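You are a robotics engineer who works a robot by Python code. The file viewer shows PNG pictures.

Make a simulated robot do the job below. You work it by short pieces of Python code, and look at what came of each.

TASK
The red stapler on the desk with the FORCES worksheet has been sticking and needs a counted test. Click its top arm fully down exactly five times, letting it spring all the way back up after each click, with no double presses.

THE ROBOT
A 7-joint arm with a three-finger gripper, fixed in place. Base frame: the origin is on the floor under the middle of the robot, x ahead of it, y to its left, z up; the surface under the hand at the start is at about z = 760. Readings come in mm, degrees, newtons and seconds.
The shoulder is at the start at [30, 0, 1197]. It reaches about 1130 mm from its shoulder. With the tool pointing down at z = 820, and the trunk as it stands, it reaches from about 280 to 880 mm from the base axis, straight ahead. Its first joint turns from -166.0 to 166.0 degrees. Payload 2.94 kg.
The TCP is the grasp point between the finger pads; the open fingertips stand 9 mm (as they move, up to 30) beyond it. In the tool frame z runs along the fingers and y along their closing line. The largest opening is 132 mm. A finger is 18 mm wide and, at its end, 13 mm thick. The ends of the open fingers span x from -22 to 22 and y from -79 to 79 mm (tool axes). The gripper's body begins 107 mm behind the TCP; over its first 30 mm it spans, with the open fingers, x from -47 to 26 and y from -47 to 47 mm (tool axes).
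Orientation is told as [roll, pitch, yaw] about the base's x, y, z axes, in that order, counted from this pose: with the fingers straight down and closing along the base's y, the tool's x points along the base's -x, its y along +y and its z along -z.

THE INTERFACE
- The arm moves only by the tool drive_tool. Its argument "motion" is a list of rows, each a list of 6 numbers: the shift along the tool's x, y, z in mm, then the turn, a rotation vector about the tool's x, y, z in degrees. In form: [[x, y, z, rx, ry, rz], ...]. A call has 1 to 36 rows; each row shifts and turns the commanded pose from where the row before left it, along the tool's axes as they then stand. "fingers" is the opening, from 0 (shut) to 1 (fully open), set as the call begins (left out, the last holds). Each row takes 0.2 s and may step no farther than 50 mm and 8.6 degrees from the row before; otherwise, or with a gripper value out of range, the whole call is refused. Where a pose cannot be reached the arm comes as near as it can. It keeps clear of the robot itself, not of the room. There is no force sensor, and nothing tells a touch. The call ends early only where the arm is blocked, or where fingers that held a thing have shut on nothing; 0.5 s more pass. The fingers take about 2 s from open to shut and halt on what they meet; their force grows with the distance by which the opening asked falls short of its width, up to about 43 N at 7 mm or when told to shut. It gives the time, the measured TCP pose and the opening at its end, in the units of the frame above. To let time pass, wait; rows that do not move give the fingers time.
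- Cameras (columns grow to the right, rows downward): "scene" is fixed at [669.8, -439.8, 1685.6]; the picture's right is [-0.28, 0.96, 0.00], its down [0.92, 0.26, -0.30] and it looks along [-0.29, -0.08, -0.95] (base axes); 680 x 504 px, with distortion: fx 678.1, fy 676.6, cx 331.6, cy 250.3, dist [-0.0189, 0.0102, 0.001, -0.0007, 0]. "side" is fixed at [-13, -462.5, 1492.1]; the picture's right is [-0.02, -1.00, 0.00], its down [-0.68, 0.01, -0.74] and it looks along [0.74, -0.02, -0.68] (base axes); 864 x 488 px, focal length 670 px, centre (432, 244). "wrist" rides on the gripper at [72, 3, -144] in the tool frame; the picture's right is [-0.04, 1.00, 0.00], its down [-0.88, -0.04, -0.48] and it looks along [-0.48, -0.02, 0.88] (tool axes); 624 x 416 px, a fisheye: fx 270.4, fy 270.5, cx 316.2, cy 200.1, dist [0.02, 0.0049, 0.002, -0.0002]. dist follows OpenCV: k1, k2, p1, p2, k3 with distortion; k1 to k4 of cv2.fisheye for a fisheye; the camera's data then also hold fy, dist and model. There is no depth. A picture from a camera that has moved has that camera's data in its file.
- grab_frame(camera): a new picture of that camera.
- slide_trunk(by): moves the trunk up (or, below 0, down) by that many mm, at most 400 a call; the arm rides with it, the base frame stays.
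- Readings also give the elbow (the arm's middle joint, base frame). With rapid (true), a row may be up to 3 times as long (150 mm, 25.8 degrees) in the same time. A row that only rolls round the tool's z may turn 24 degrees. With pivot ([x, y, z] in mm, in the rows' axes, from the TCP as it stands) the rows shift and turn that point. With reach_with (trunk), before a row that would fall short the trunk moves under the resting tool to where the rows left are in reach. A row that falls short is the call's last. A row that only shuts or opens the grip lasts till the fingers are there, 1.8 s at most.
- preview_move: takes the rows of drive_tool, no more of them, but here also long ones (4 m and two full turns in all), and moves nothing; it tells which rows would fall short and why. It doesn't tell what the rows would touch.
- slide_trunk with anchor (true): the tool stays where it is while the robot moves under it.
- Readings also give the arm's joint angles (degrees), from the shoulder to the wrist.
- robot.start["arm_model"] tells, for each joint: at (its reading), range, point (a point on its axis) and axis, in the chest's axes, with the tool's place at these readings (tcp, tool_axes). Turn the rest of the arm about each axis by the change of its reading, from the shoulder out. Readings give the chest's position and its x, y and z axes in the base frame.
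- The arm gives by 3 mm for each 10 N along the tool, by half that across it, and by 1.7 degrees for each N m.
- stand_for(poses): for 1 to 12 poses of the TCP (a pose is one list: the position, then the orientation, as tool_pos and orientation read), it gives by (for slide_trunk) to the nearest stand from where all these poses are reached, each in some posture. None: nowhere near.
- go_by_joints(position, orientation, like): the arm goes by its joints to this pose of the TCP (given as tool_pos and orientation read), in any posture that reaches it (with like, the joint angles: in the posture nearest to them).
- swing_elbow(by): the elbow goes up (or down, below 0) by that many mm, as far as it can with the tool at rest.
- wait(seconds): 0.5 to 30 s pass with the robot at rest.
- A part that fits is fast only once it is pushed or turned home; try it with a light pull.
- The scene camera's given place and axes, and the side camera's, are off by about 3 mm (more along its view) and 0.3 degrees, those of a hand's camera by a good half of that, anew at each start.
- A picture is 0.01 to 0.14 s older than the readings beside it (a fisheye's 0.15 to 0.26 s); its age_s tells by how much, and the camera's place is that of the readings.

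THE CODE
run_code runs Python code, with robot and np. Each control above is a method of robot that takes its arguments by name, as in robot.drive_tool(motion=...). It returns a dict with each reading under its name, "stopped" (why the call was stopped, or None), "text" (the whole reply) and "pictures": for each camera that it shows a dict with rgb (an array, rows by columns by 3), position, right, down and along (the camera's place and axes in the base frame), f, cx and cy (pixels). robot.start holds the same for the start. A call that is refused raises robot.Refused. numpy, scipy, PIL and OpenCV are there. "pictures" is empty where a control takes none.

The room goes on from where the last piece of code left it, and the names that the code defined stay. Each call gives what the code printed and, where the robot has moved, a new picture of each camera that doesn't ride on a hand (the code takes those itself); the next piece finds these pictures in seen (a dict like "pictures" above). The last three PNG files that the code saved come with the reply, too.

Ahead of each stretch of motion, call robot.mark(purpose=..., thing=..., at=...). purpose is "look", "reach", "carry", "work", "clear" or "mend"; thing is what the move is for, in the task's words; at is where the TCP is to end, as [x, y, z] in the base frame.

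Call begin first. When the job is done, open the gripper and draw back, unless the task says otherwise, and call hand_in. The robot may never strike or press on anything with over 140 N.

Request:
begin()

```text
The code runs in /workdir/runs/start0.
clock: 0.0
tool_pos: [487.3, -242.2, 1042.3]
orientation: [0.0, 0.1, 0.0]
gripper_width: 132.2
joint angles: [28.1, 2.7, 36.7, 94.0, 0.1, 46.5, -28.2]
elbow: [193.9, -89.4, 1566.5]
trunk travel left (down, up): [-260.0, 280.0]
chest position: [4.1, -1.5, 1195.6]
chest axes: [[1.0, 0.0, -0.0037], [0.0, 1.0, 0.0008], [0.0037, -0.0008, 1.0]]
at 0 s; pictures: scene, side
```

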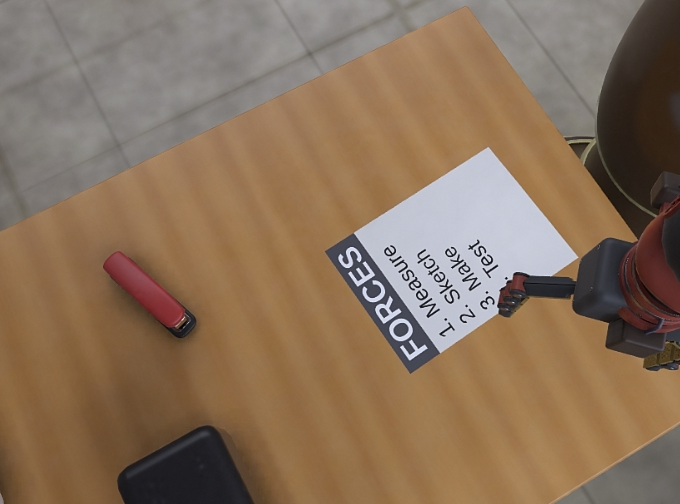

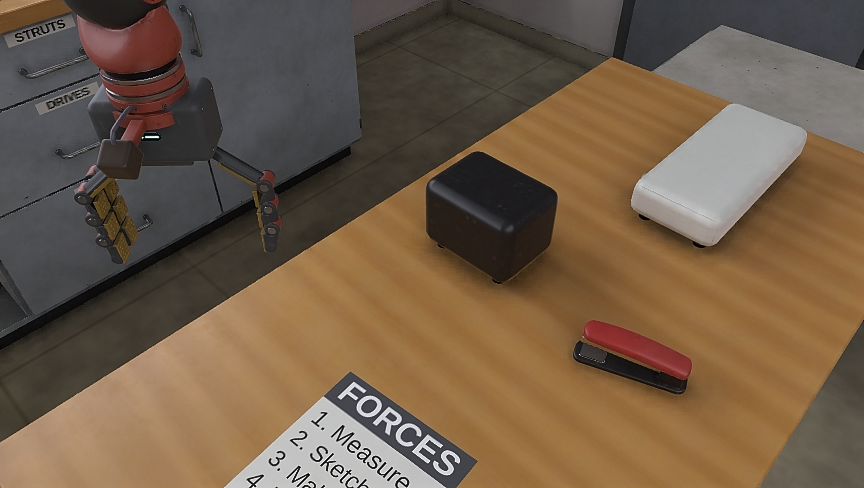

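```python
from PIL import Image
import cv2
print(robot.start.keys())
print(robot.start['arm_model'])
P=robot.start['pictures']
for k,v in P.items():
    print(k,{a:b for a,b in v.items() if a!='rgb'})
def crop(p,box,s,name):
    im=Image.fromarray(p['rgb'].astype('uint8')).crop(box)
    im=im.resize((im.width*s,im.height*s),Image.BICUBIC); im.save(name)
crop(P['scene'],(90,235,220,355),8,'a.png')
crop(P['side'],(560,305,710,405),8,'b.png')
w=robot.grab_frame(camera='wrist')
print(w['text'])
Image.fromarray(w['pictures']['wrist']['rgb']).save('c.png')
print({a:b for a,b in w['pictures']['wrist'].items() if a!='rgb'})
```

```text
dict_keys(['stopped', 'text', 'clock', 'tool_pos', 'orientation', 'gripper_width', 'joint angles', 'elbow', 'trunk travel left (down, up)', 'chest position', 'chest axes', 'pictures', 'arm_model'])
{'at': [28.12, 2.69, 36.69, 94.0, 0.09, 46.48, -28.18], 'range': [[-164.0, 164.0], [-84.0, 118.0], [-26.0, 95.0], [2.0, 147.0], [-164.0, 164.0], [-115.0, 115.0], [-172.0, 172.0]], 'point': [[26.3, 0.8, -176.8], [25.6, 0.9, 1.2], [34.1, -3.8, 224.6], [187.0, -85.7, 371.7], [297.1, -144.5, 311.6], [477.7, -240.8, 119.6], [478.2, -240.8, 49.6]], 'axis': [[0.0037, -0.0008, -1.0], [0.4713, 0.882, 0.001], [0.4713, 0.882, 0.001], [0.4713, 0.882, 0.001], [0.6436, -0.3431, -0.6842], [0.4722, 0.8815, 0.0022], [0.0064, -0.0009, -1.0]], 'slides': [False, False, False, False, False, False, False], 'tcp': [479.4, -241.0, -148.4], 'tool_axes': [[-1.0, 0.0, -0.0064], [0.0, 1.0, -0.0009], [0.0064, -0.0009, -1.0]]}
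scene {'position': array([ 669.8, -439.8, 1685.6]), 'right': array([-0.2774,  0.9608,  0.    ]), 'down': array([ 0.9166,  0.2646, -0.2998]), 'along': array([-0.288 , -0.0832, -0.954 ]), 'f': 678.1, 'cx': 331.6, 'cy': 250.3, 'fy': 676.6, 'dist': array([-0.0189,  0.0102,  0.001 , -0.0007,  0.    ]), 'model': 'radial', 'age_s': 0.075}
wrist {'position': array([ 415.8, -238.9, 1186.2]), 'right': array([ 0.0429,  0.9991, -0.0018]), 'down': array([ 0.8794, -0.0369,  0.4747]), 'along': array([ 0.4741, -0.0219, -0.8802]), 'f': 270.4, 'cx': 316.2, 'cy': 200.1, 'fy': 270.5, 'dist': array([ 0.02  ,  0.0049,  0.002 , -0.0002]), 'model': 'fisheye', 'age_s': 0.163}
side {'position': array([ -13. , -462.5, 1492.1]), 'right': array([-0.0219, -0.9998,  0.    ]), 'down': array([-0.6774,  0.0148, -0.7355]), 'along': array([ 0.7353, -0.0161, -0.6775]), 'f': 670.4, 'cx': 432.0, 'cy': 244.0, 'age_s': 0.082}
taken
{'position': array([ 415.8, -238.9, 1186.2]), 'right': array([ 0.0429,  0.9991, -0.0018]), 'down': array([ 0.8794, -0.0369,  0.4747]), 'along': array([ 0.4741, -0.0219, -0.8802]), 'f': 270.4, 'cx': 316.2, 'cy': 200.1, 'fy': 270.5, 'dist': array([ 0.02  ,  0.0049,  0.002 , -0.0002]), 'model': 'fisheye', 'age_s': 0.163}
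at 0 s; pictures: a.png, b.png, c.png
```

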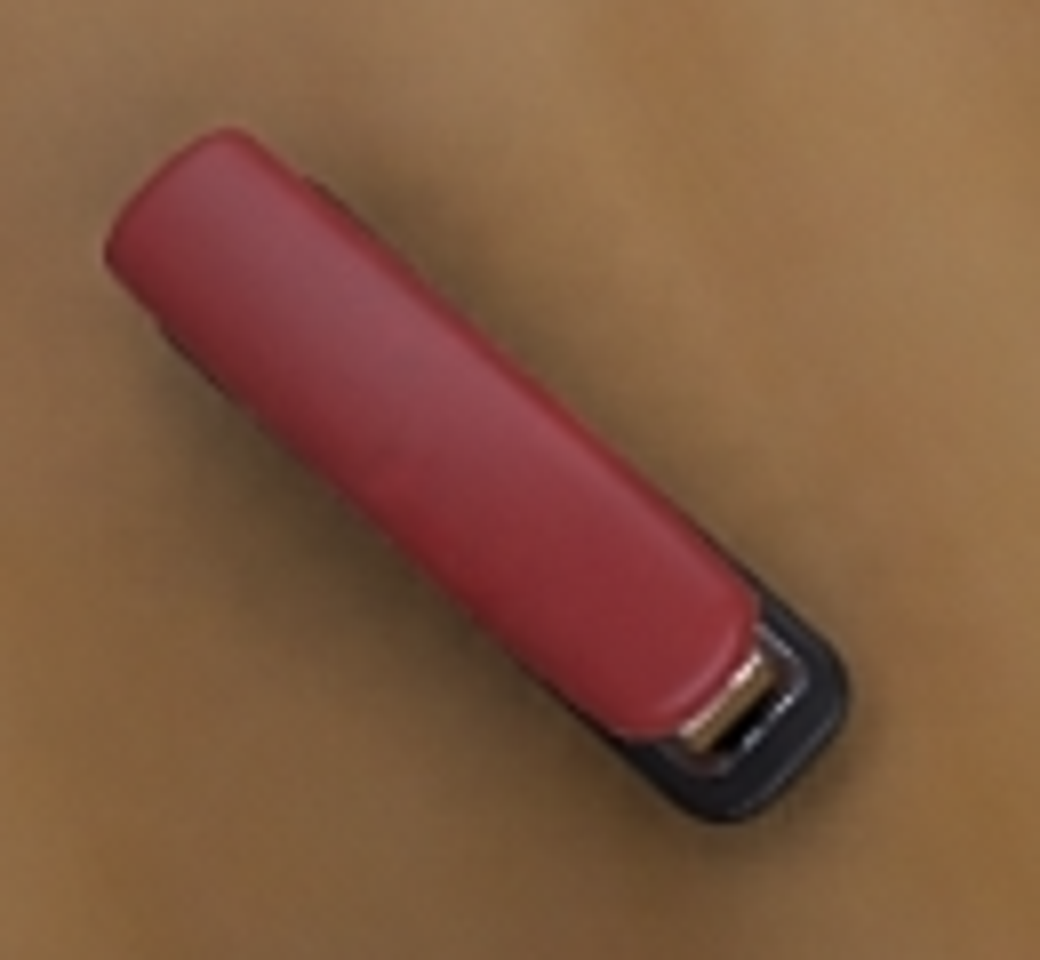

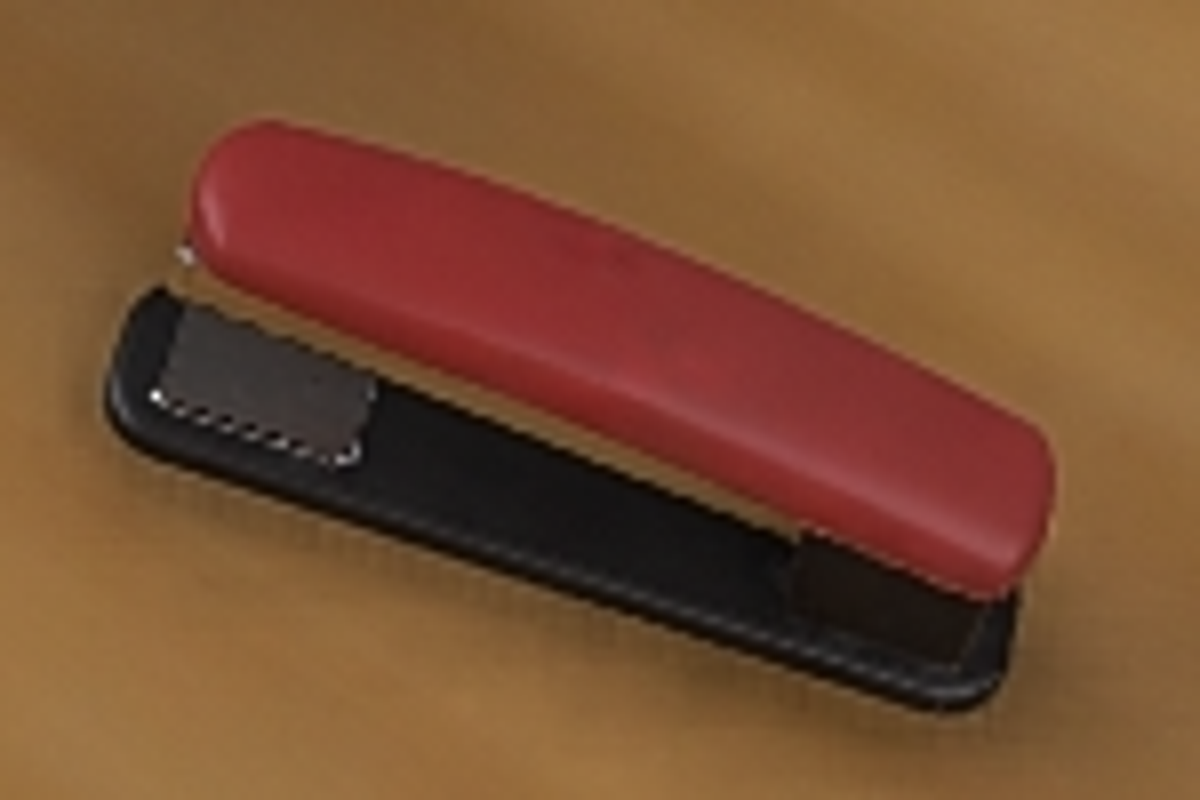

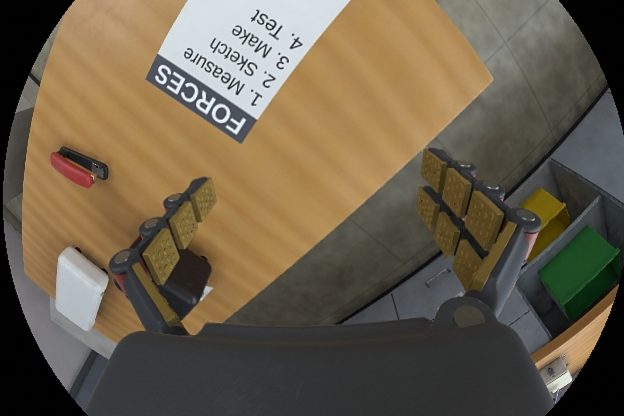

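```python
def ray(p,u,v):
    K=np.array([[p['f'],0,p['cx']],[0,p.get('fy',p['f']),p['cy']],[0,0,1]])
    pt=np.array([[[u,v]]],float)
    if p.get('model')=='fisheye': x,y=cv2.fisheye.undistortPoints(pt,K,np.array(p['dist']))[0,0]
    elif 'dist' in p: x,y=cv2.undistortPoints(pt,K,np.array(p['dist']))[0,0]
    else: x,y=(u-p['cx'])/p['f'],(v-p['cy'])/p['f']
    d=x*p['right']+y*p['down']+p['along']
    return p['position'],d/np.linalg.norm(d)
def proj(p,X):
    X=np.atleast_2d(np.array(X,float))
    c=(X-p['position'])@np.array([p['right'],p['down'],p['along']]).T
    K=np.array([[p['f'],0,p['cx']],[0,p.get('fy',p['f']),p['cy']],[0,0,1]])
    if p.get('model')=='fisheye': return cv2.fisheye.projectPoints(c[:,None],np.zeros(3),np.zeros(3),K,np.array(p['dist']))[0][:,0]
    return cv2.projectPoints(c,np.zeros(3),np.zeros(3),K,np.array(p.get('dist',np.zeros(5))))[0][:,0]
def onz(p,u,v,z):
    o,d=ray(p,u,v); return o+d*(z-o[2])/d[2]
def tri(*obs):
    A=np.zeros((3,3));b=np.zeros(3);R=[]
    for p,u,v in obs:
        o,d=ray(p,u,v);M=np.eye(3)-np.outer(d,d);A+=M;b+=M@o;R.append((o,M))
    X=np.linalg.solve(A,b); return X.round(1),[round(np.linalg.norm(M@(X-o)),1) for o,M in R]
S0,D0,W0=P['scene'],P['side'],w['pictures']['wrist']
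print('paper',tri((S0,325,251),(D0,477,461),(W0,146,79)))
print('paper',tri((S0,411,374),(D0,351,372),(W0,242,143)))
print('paper',tri((S0,325,251),(D0,477,461)),tri((S0,411,374),(D0,351,372)))
sc=lambda x,y:(S0,90+(x+.5)/8-.5,235+(y+.5)/8-.5)
sd=lambda x,y:(D0,560+(x+.5)/8-.5,305+(y+.5)/8-.5)
print('anvil near front corner',tri(sc(805,680),sd(155,398)))
print('magazine corner',tri(sc(755,655),sd(186,256)))
print('nose top',tri(sc(700,670),sd(215,180)))
print('tail top',tri(sc(165,185),sd(1040,495)))
for n,a in dict(b1=sc(845,690),b2=sc(720,822),).items(): print(n,onz(*a,770))
for n,a in dict(b1=sd(110,420),b2=sd(970,710),).items(): print(n,onz(*a,763))
crop(W0,(40,135,120,200),12,'c.png')
```

```text
paper (array([ 396.9, -526.8,  764.3]), [np.float64(2.5), np.float64(2.1), np.float64(2.0)])
paper (array([ 530.5, -367.5,  762.6]), [np.float64(1.2), np.float64(1.1), np.float64(1.1)])
paper (array([ 395.6, -526.8,  765.3]), [np.float64(2.0), np.float64(2.0)]) (array([ 529.9, -367.6,  762.5]), [np.float64(1.0), np.float64(1.0)])
anvil near front corner (array([ 543.8, -674.5,  774.4]), [np.float64(2.6), np.float64(2.6)])
magazine corner (array([ 546.8, -675.1,  807.8]), [np.float64(2.6), np.float64(2.6)])
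nose top (array([ 553.3, -679.5,  819.3]), [np.float64(2.8), np.float64(2.8)])
tail top (array([ 497.7, -800.7,  805.2]), [np.float64(1.7), np.float64(1.7)])
b1 [ 542.80003535 -671.16352292  770.        ]
b2 [ 570.2805044  -683.96107367  770.        ]
b1 [ 547.72813177 -666.57389137  763.        ]
b2 [ 486.43521706 -795.17042765  763.        ]
at 0 s; pictures: c.png
```

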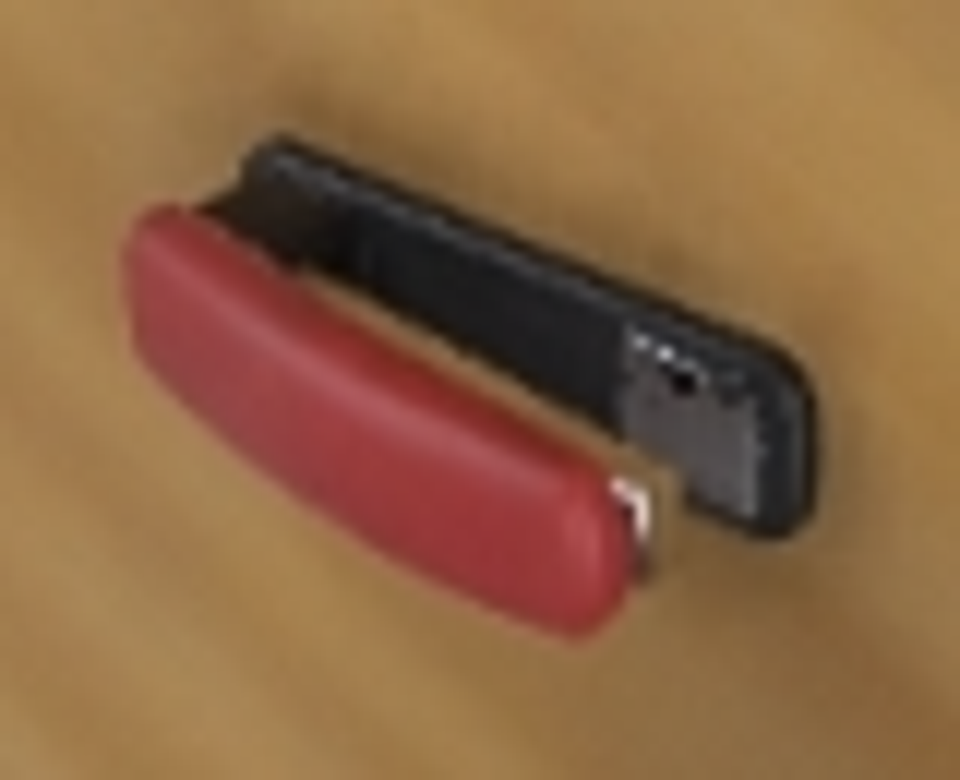

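```python
from scipy.spatial.transform import Rotation as Rot
def redmask(p):
    a=p['rgb'].astype(float); r,g,b=a[...,0],a[...,1],a[...,2]
    return (r>1.45*g)&(b>0.8*g)&(r>60)
m=redmask(S0); m[:230]=0;m[:,230:]=0;m[360:]=0
vs,us=np.nonzero(m)
pts=np.array([onz(S0,u,v,812) for u,v in zip(us,vs)])
c=pts.mean(0);U,s,Vt=np.linalg.svd(pts-c,full_matrices=False);print(c,Vt[0],np.degrees(np.arctan2(Vt[0,1],Vt[0,0])))
q=(pts-c)@Vt.T;print(q.min(0),q.max(0))
R0=np.diag([-1.,1,-1])
def Rof(o): return Rot.from_euler('xyz',o,degrees=True).as_matrix()@R0
for pos in ([545,-697],[560,-717],[575,-737]):
    print(robot.stand_for(poses=[pos+[z,0,0,-24.6] for z in (780,840,900)])['text'])
def row(p0,o0,p1,o1):
    A,B=Rof(o0),Rof(o1)
    return list(A.T@(np.array(p1,float)-p0))+list(Rot.from_matrix(A.T@B).as_rotvec(degrees=True))
p0=np.array(robot.start['tool_pos']);o0=robot.start['orientation']
print(robot.preview_move(motion=[row(p0,o0,[545,-697,900],[0,0,-24.6]),[0,0,110,0,0,0]])['text'])
```

```text
[ 526.75724646 -740.90656529  812.        ] [4.22196235e-01 9.06504462e-01 2.57872823e-17] 65.02667718005863
[-6.91688399e+01 -1.81747097e+01 -1.15428441e-13] [6.72616502e+01 1.82314687e+01 1.15464411e-13]
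by: None
by: None
by: None
would fall short: row 2 (row 2: the arm is stretched; short by 61.0 mm and 0.0 degrees; the last pose is in reach with the trunk moved by -100.0 mm; with reach_with the robot looks for a place from which the rows are in reach)
at 0 s; pictures: scene, side
```

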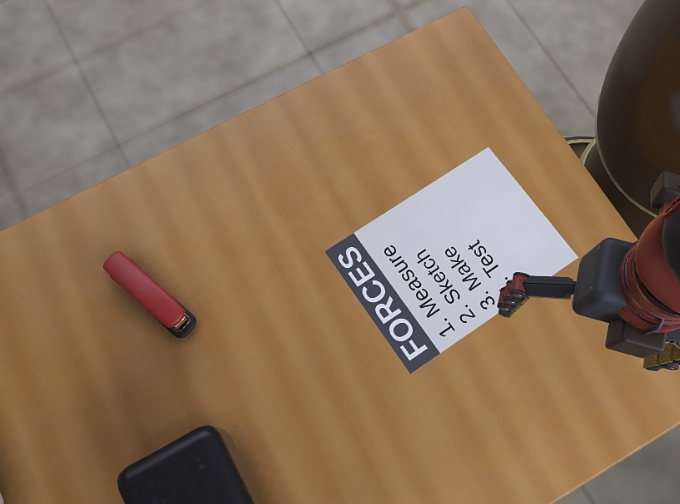

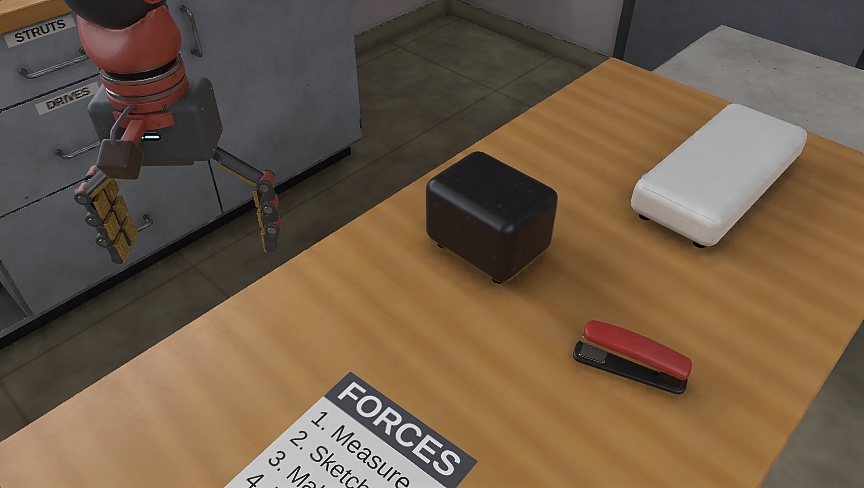

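```python
ang=np.radians(65.2); a=np.array([np.cos(ang),np.sin(ang),0]); up=np.array([0,0,1.]); lat=np.cross(up,a)
def Rlean(t):
    t=np.radians(t); z=-np.sin(t)*a-np.cos(t)*up; y=np.cos(t)*a-np.sin(t)*up
    return np.array([np.cross(y,z),y,z]).T
def oof(R): return Rot.from_matrix(R@R0.T).as_euler('xyz',degrees=True)
C=np.array([547.5,-696.3,821])
for t in (10,13,16,20):
    R=Rlean(t);o=oof(R); tcp=C+up*45-R@np.array([0,6,28])
    print(t,o.round(1),tcp.round(1))
    print(robot.preview_move(motion=[row(p0,o0,tcp,o),row(tcp,o,tcp-up*100,o)])['text'])
    print(robot.stand_for(poses=[list(tcp)+list(o),list(tcp-up*100)+list(o)])['text'])
```

```text
10 [-10.    0.  -24.8] [ 547.1 -697.3  894.6]
every row is in reach
by: None
13 [-13.    0.  -24.8] [ 547.7 -695.9  894.6]
every row is in reach
by: None
16 [-16.    0.  -24.8] [ 548.3 -694.5  894.6]
every row is in reach
by: None
20 [-20.    0.  -24.8] [ 549.2 -692.7  894.4]
every row is in reach
by: None
at 0 s; pictures: scene, side
```

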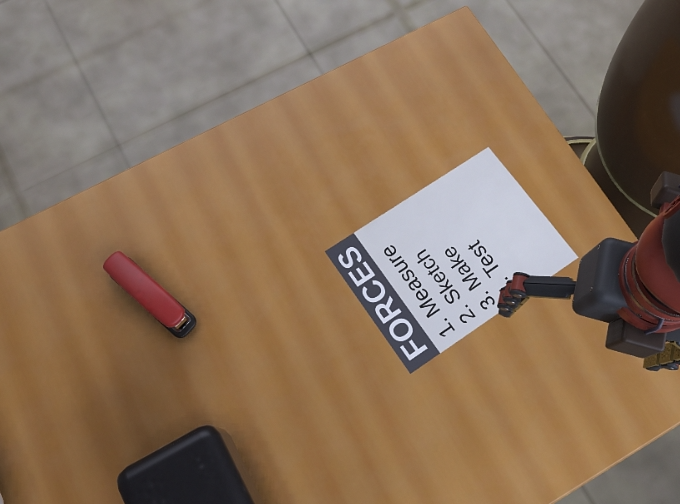

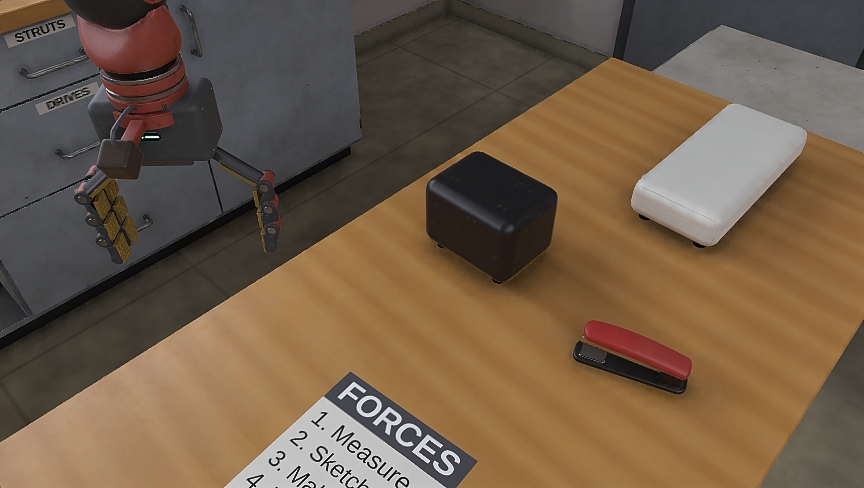

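```python
from scipy.spatial.transform import Slerp
RT=Rlean(15); oT=oof(RT)
hover=C+up*30-RT@np.array([0,6,30])
pv=robot.preview_move(motion=[row(p0,o0,hover,oT),row(hover,oT,hover-up*110,oT)])['text'];print(pv)
cmd_p=p0.copy(); cmd_R=Rof(o0)
def rows_to(poses):
    global cmd_p,cmd_R
    out=[]
    for p,R in poses:
        out.append([float(x) for x in list(cmd_R.T@(p-cmd_p))+list(Rot.from_matrix(cmd_R.T@R).as_rotvec(degrees=True))])
        cmd_p,cmd_R=np.array(p,float),R
    return out
if 'every row' in pv:
    n=16; sl=Slerp([0,1],Rot.from_matrix([cmd_R,RT]))
    ss=[(lambda t:3*t*t-2*t**3)(i/n) for i in range(1,n+1)]
    poses=[(p0+(hover-p0)*np.array([s,s,s**1.6]),sl(s).as_matrix()) for s in ss]
    mo=rows_to(poses); print(max(np.linalg.norm(m[:3]) for m in mo))
    robot.mark(purpose='reach',thing='red stapler',at=[float(x) for x in hover])
    r=robot.drive_tool(motion=mo,fingers=0); print(r['text'],hover)
    W1=robot.grab_frame(camera='wrist')['pictures']['wrist']
    crop(W1,(0,0,624,416),2,'c.png')
```

```text
every row is in reach
45.721639361469336
clock: 4.4
tool_pos: [546.1, -693.3, 882.7]
orientation: [-14.7, 0.3, -24.5]
gripper_width: 0.2
joint angles: [49.2, 67.0, 14.0, 33.2, -15.6, 60.3, -17.6]
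elbow: [312.5, -330.0, 1279.9]
joints allow a turn about the tool's z of: [190.0, -150.0]
trunk travel left (down, up): [-260.0, 280.0]
chest position: [6.1, -5.4, 1195.7]
chest axes: [[1.0, 0.0, -0.0048], [0.0, 1.0, 0.0042], [0.0048, -0.0042, 1.0]] [ 548.32590803 -694.51257126  881.53068906]
at 4 s; pictures: scene, side, c.png
```

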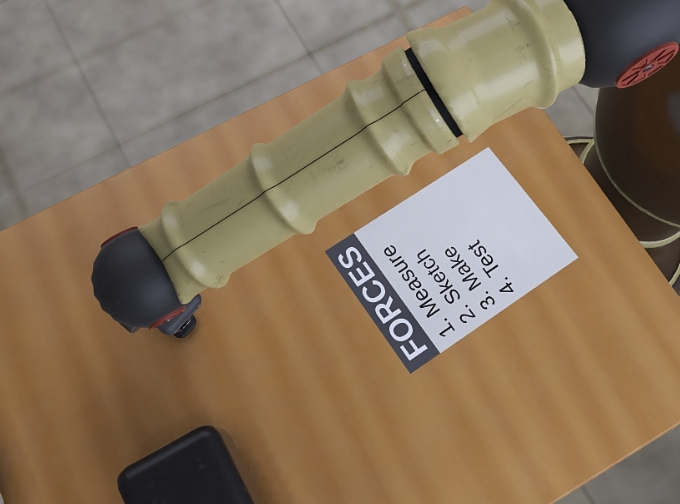

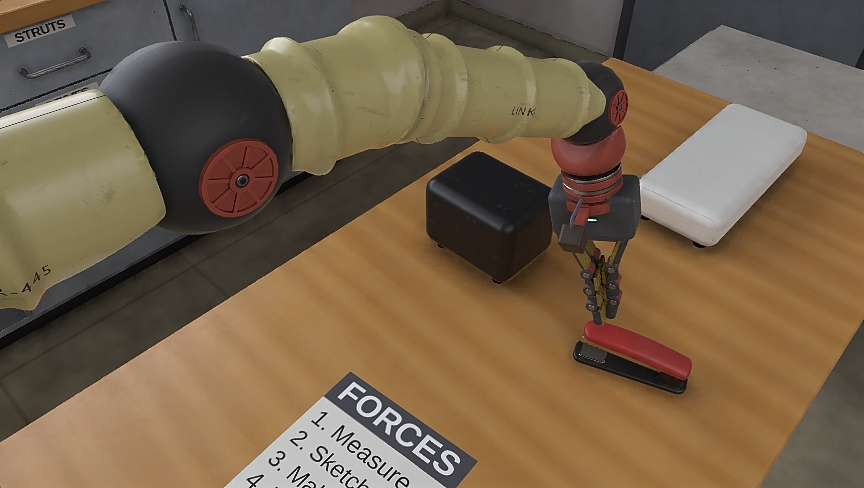

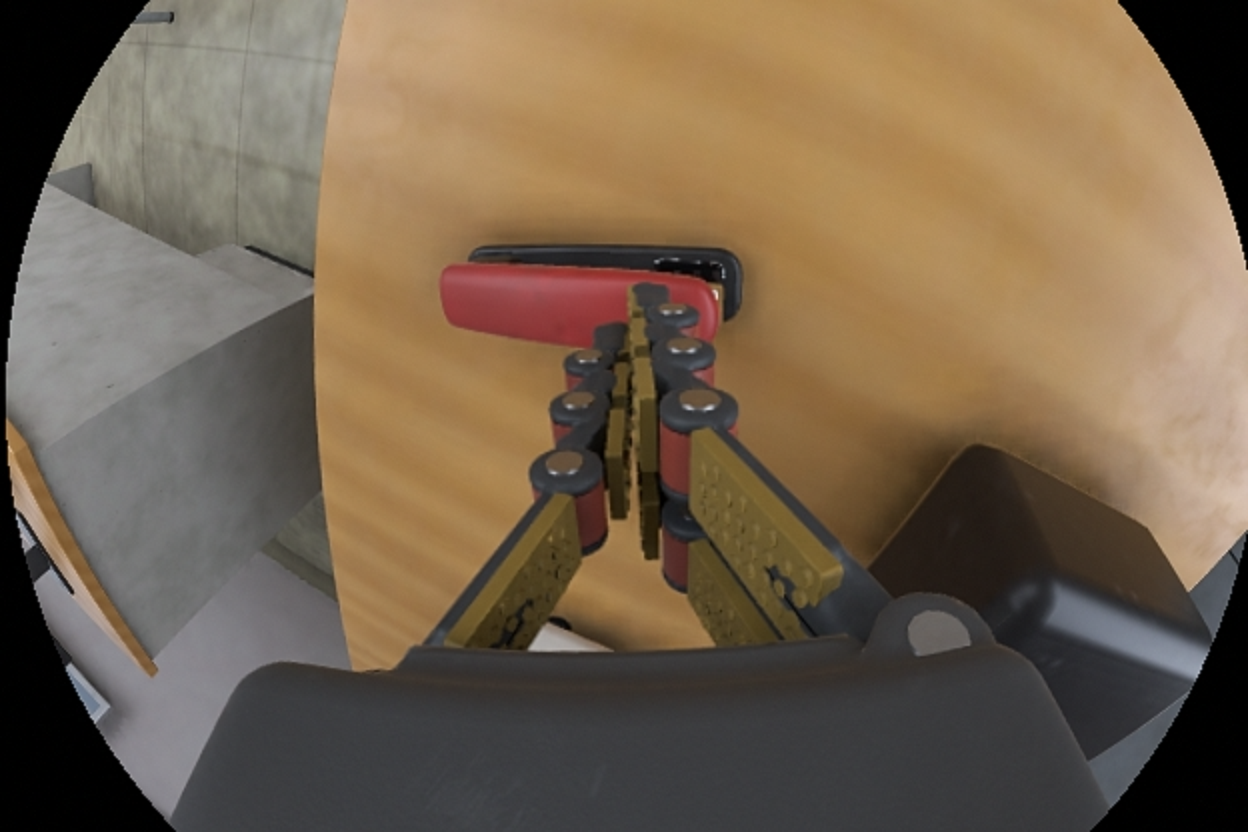

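```python
D1=seen['side']; r1=r
crop(W1,(210,110,390,190),8,'a.png')
crop(D1,(560,280,710,405),8,'b.png')
Rm=Rof(r['orientation']); pm=np.array(r['tool_pos'])
for z in (20,25,30):
    pts=np.array([[22,0,z],[22,13,z],[9,0,z],[9,-13,z]])@Rm.T+pm
    print(z,((proj(W1,pts)-[210,110]+.5)*8).round().tolist(),((proj(D1,pts)-[560,280]+.5)*8).round().tolist())
print({k:v for k,v in W1.items() if k!='rgb'})
```

```text
20 [[816.0, 297.0], [981.0, 291.0], [824.0, 450.0], [665.0, 457.0]] [[375.0, 336.0], [291.0, 326.0], [394.0, 278.0], [478.0, 288.0]]
25 [[818.0, 279.0], [978.0, 273.0], [825.0, 429.0], [670.0, 435.0]] [[378.0, 359.0], [294.0, 349.0], [396.0, 301.0], [481.0, 311.0]]
30 [[819.0, 262.0], [975.0, 256.0], [826.0, 408.0], [674.0, 415.0]] [[380.0, 382.0], [296.0, 372.0], [399.0, 324.0], [483.0, 334.0]]
{'position': array([ 498.2, -625.5, 1020.9]), 'right': array([ 0.438 ,  0.8618, -0.2562]), 'down': array([ 0.8371, -0.287 ,  0.4657]), 'along': array([ 0.3278, -0.4184, -0.847 ]), 'f': 270.4, 'cx': 316.2, 'cy': 200.1, 'fy': 270.5, 'dist': array([ 0.02  ,  0.0049,  0.002 , -0.0002]), 'model': 'fisheye', 'age_s': 0.176}
at 4 s; pictures: a.png, b.png
```

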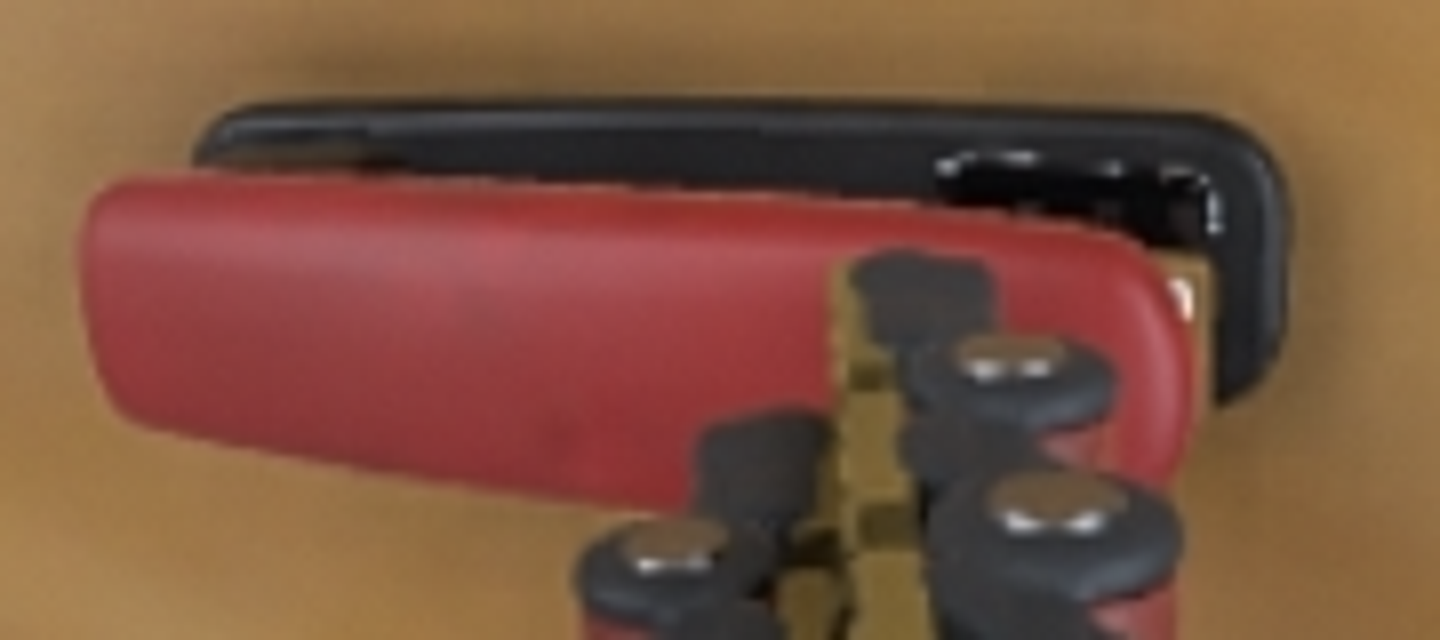

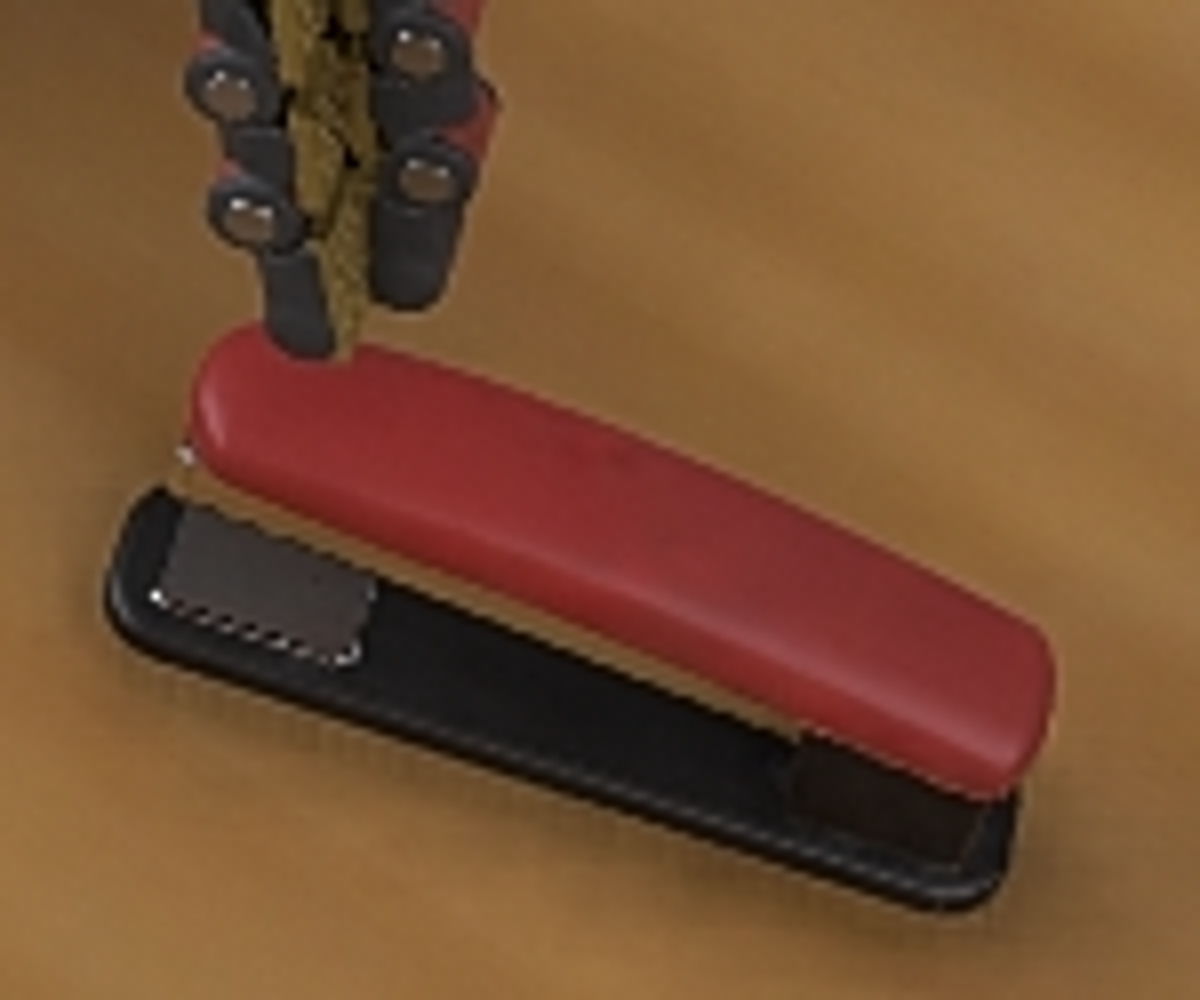

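```python
from scipy.ndimage import map_coordinates
from PIL import ImageDraw
wr=lambda x,y:(W1,210+(x+.5)/8-.5,110+(y+.5)/8-.5)
w0=lambda x,y:(W0,40+(x+.5)/12-.5,135+(y+.5)/12-.5)
loc=lambda X:np.array([(X-C)@a,(X-C)@lat,X[2]]).round(1)
for n,ob in dict(anv=(sc(805,680),sd(155,398),wr(1210,178),w0(757,405)),anv_r=(sd(347,462),wr(945,160),w0(635,338)),mag=(sc(755,655),sd(186,256),wr(1183,288),w0(640,497))).items():
    X,e=tri(*ob);print(n,X,loc(X),e)
def redscore(p):
    x=p['rgb'].astype(float); return (x[...,0]-2*x[...,1]+x[...,2])/(x.sum(-1)+30)
views=[(S0,(255,0,0)),(D0,(0,160,0)),(W0,(0,0,255)),(W1,(0,0,0))]
def section(X,name):
    img=np.full(X.shape[:2]+(3,),255,np.uint8)
    for p,col in views:
        uv=proj(p,X.reshape(-1,3)); v=map_coordinates(redscore(p),[uv[:,1],uv[:,0]],order=1).reshape(X.shape[:2])
        cs,_=cv2.findContours((v>0.14).astype(np.uint8),cv2.RETR_LIST,cv2.CHAIN_APPROX_NONE)
        cv2.drawContours(img,cs,-1,col,1)
    return img
L,Z=np.meshgrid(np.arange(-30,30,.125),np.arange(845,775,-.125))
ims=[]
for s in (0,-35,-100):
    X=(C*[1,1,0]+a*s)+L[...,None]*lat+Z[...,None]*up
    im=section(X,'')
    for k in range(-30,30,10): im[::4,int((k+30)*8)]=120
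    for z in range(780,845,10): im[int((845-z)*8),::4]=120; cv2.putText(im,str(z),(2,int((845-z)*8)),0,.4,(0,0,0))
    ims.append(im)
Image.fromarray(np.hstack(ims)).save('a.png')
print('tip',loc(pm+Rm@np.array([0,9,29])))
```

```text
anv [ 544.1 -674.   775.7] [ 18.8  12.4 775.7] [np.float64(2.8), np.float64(2.7), np.float64(1.3), np.float64(2.2)]
anv_r [ 530.3 -701.7  774.1] [-12.1  13.3 774.1] [np.float64(0.6), np.float64(1.1), np.float64(1.5)]
mag [ 547.2 -674.8  808.3] [ 19.4   9.3 808.3] [np.float64(2.8), np.float64(2.5), np.float64(0.8), np.float64(1.4)]
tip [  3.5   2.7 852.4]
at 4 s; pictures: a.png
```

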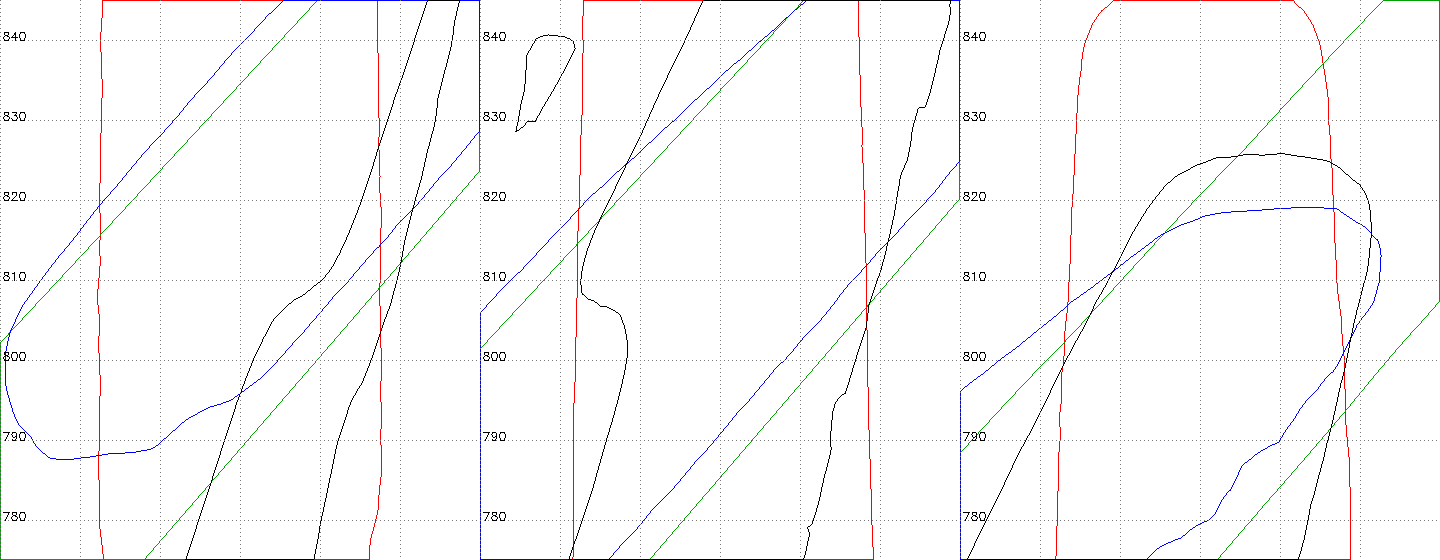

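```python
base=hover-1.5*lat-3*a
def at(d):   # d: mm below the hover; follows the arm's arc after the touch at d=30
    e=np.clip(d-30,0,28)
    return base-up*d+a*(4*(1-(1-e/28)**2))
poses=[(hover+(at(8)-hover)*[.4,.4,1],RT)]+[(at(d),RT) for d in (19,27,34,41,47,52,55)]
robot.mark(purpose='work',thing='red stapler top arm',at=[float(x) for x in at(55)])
r=robot.drive_tool(motion=rows_to(poses)); print(r['text'],r['stopped'])
off=np.array(r1['tool_pos'])-hover
def look(r,tag=''):
    print(tag,'z',r['tool_pos'][2],'give',(np.array(r['tool_pos'])-off-cmd_p).round(1),r['orientation'],r['gripper_width'],r['stopped'])
    W=robot.grab_frame(camera='wrist')['pictures']['wrist']; D=robot.grab_frame(camera='side')['pictures']['side']
    crop(W,(200,100,400,210),7,'a.png');crop(D,(560,280,710,405),8,'b.png')
    return W,D
W2,D2=look(r)
```

```text
clock: 6.3
tool_pos: [550.7, -694.5, 829.8]
orientation: [-15.0, 0.0, -24.9]
gripper_width: 0.2
joint angles: [49.1, 73.0, 12.8, 29.8, -16.0, 58.8, -16.3]
elbow: [318.1, -332.6, 1238.1]
joints allow a turn about the tool's z of: [190.0, -150.0]
trunk travel left (down, up): [-260.0, 280.0]
chest position: [5.4, -5.0, 1195.4]
chest axes: [[1.0, 0.0002, -0.0049], [-0.0002, 1.0, 0.0037], [0.0049, -0.0037, 1.0]] None
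 z 829.8 give [ 2.8 -1.4  2.1] [-15.0, 0.0, -24.9] 0.2 None
at 6 s; pictures: scene, side, a.png, b.png
```

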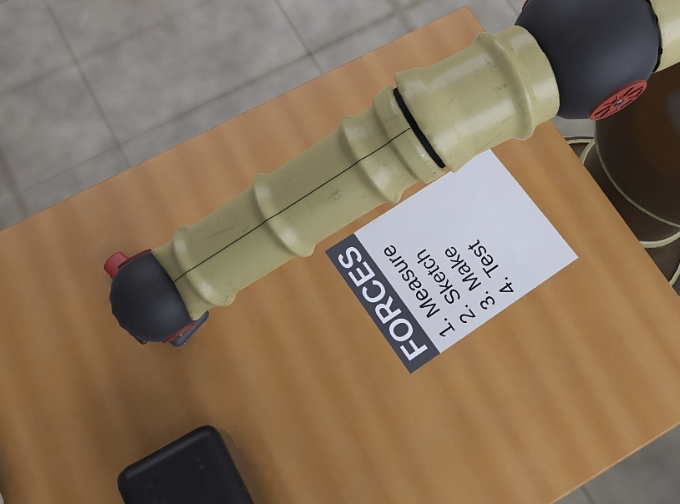

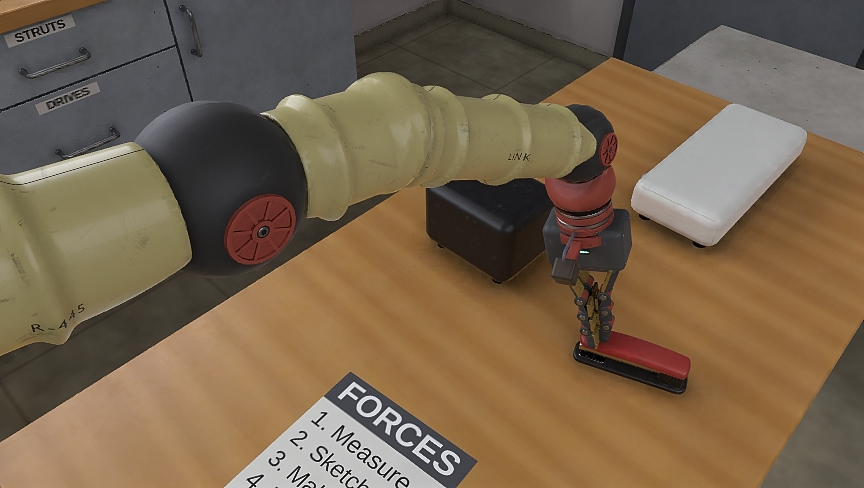

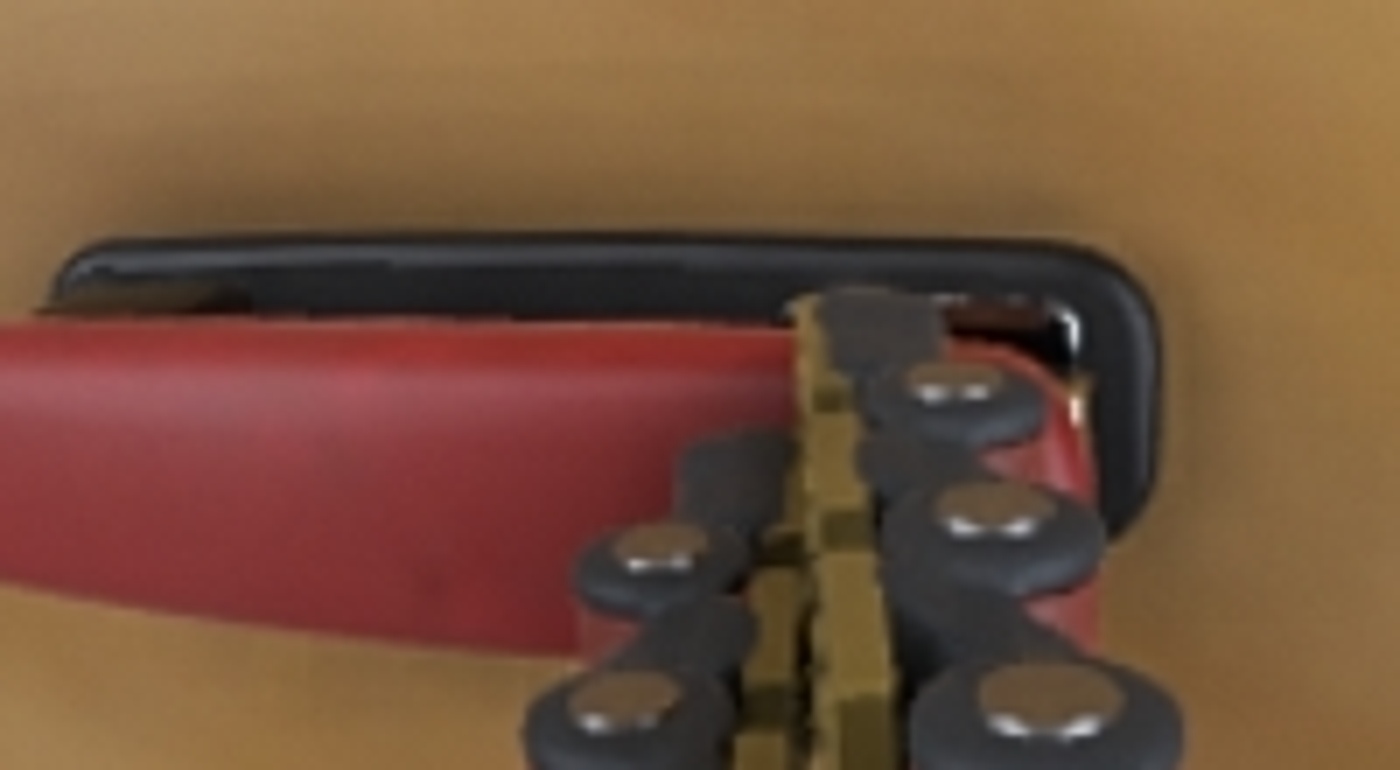

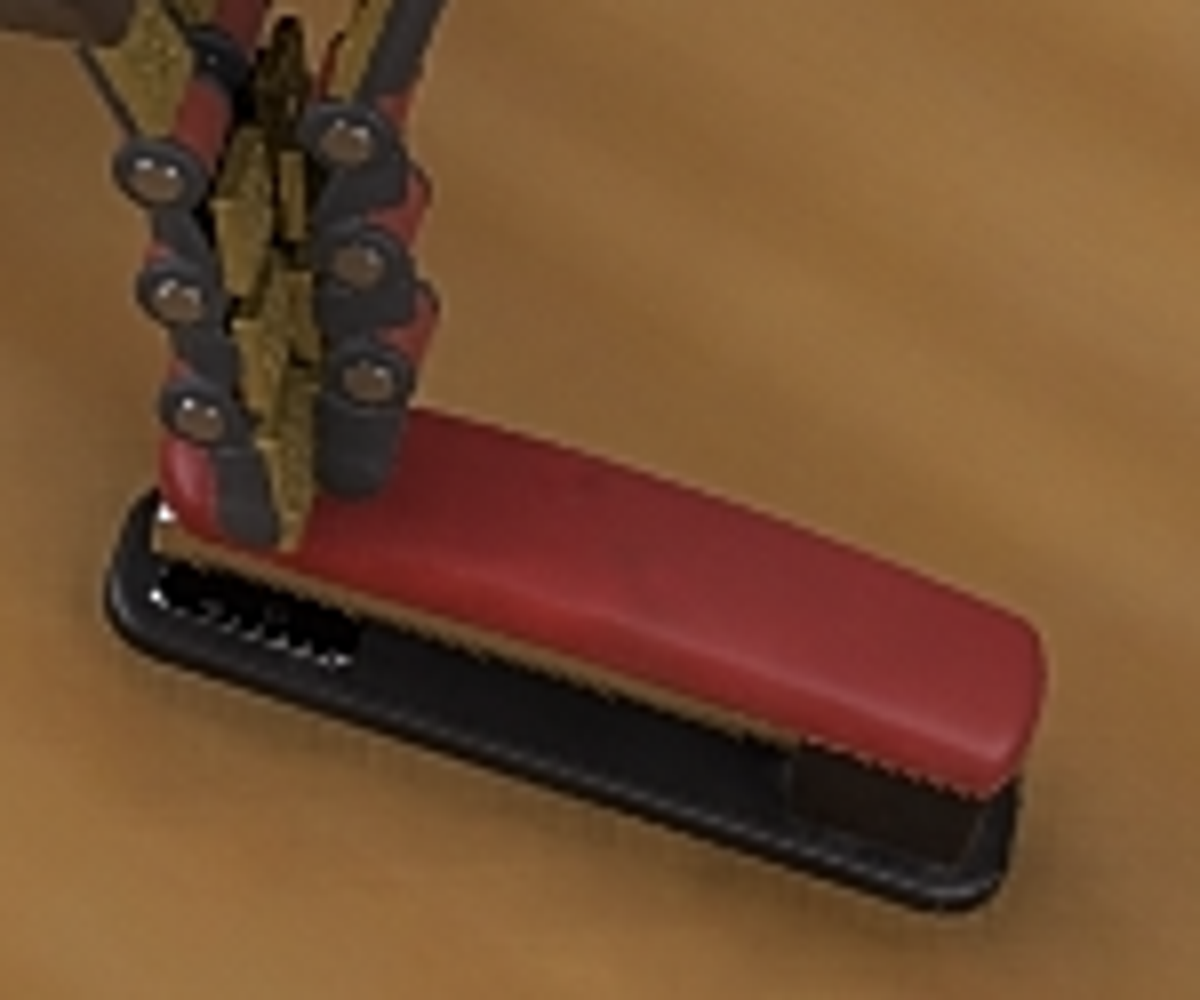

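```python
off=np.zeros(3)
robot.mark(purpose='work',thing='red stapler top arm',at=[float(x) for x in at(70)])
r=robot.drive_tool(motion=rows_to([(at(d),RT) for d in (61,66,70)])); print(r['text'])
W3,D3=look(r)
```

```text
clock: 7.1
tool_pos: [551.1, -693.7, 826.6]
orientation: [-15.2, -0.3, -24.9]
gripper_width: 0.2
joint angles: [49.0, 74.6, 12.0, 28.7, -16.1, 59.0, -16.2]
elbow: [320.5, -331.1, 1227.9]
joints allow a turn about the tool's z of: [190.0, -150.0]
trunk travel left (down, up): [-260.0, 280.0]
chest position: [3.4, -0.4, 1196.7]
chest axes: [[1.0, -0.0001, -0.0025], [0.0001, 1.0, 0.0009], [0.0025, -0.0009, 1.0]]
 z 826.6 give [ 1.   0.5 15.1] [-15.2, -0.3, -24.9] 0.2 None
at 7 s; pictures: scene, side, a.png, b.png
```

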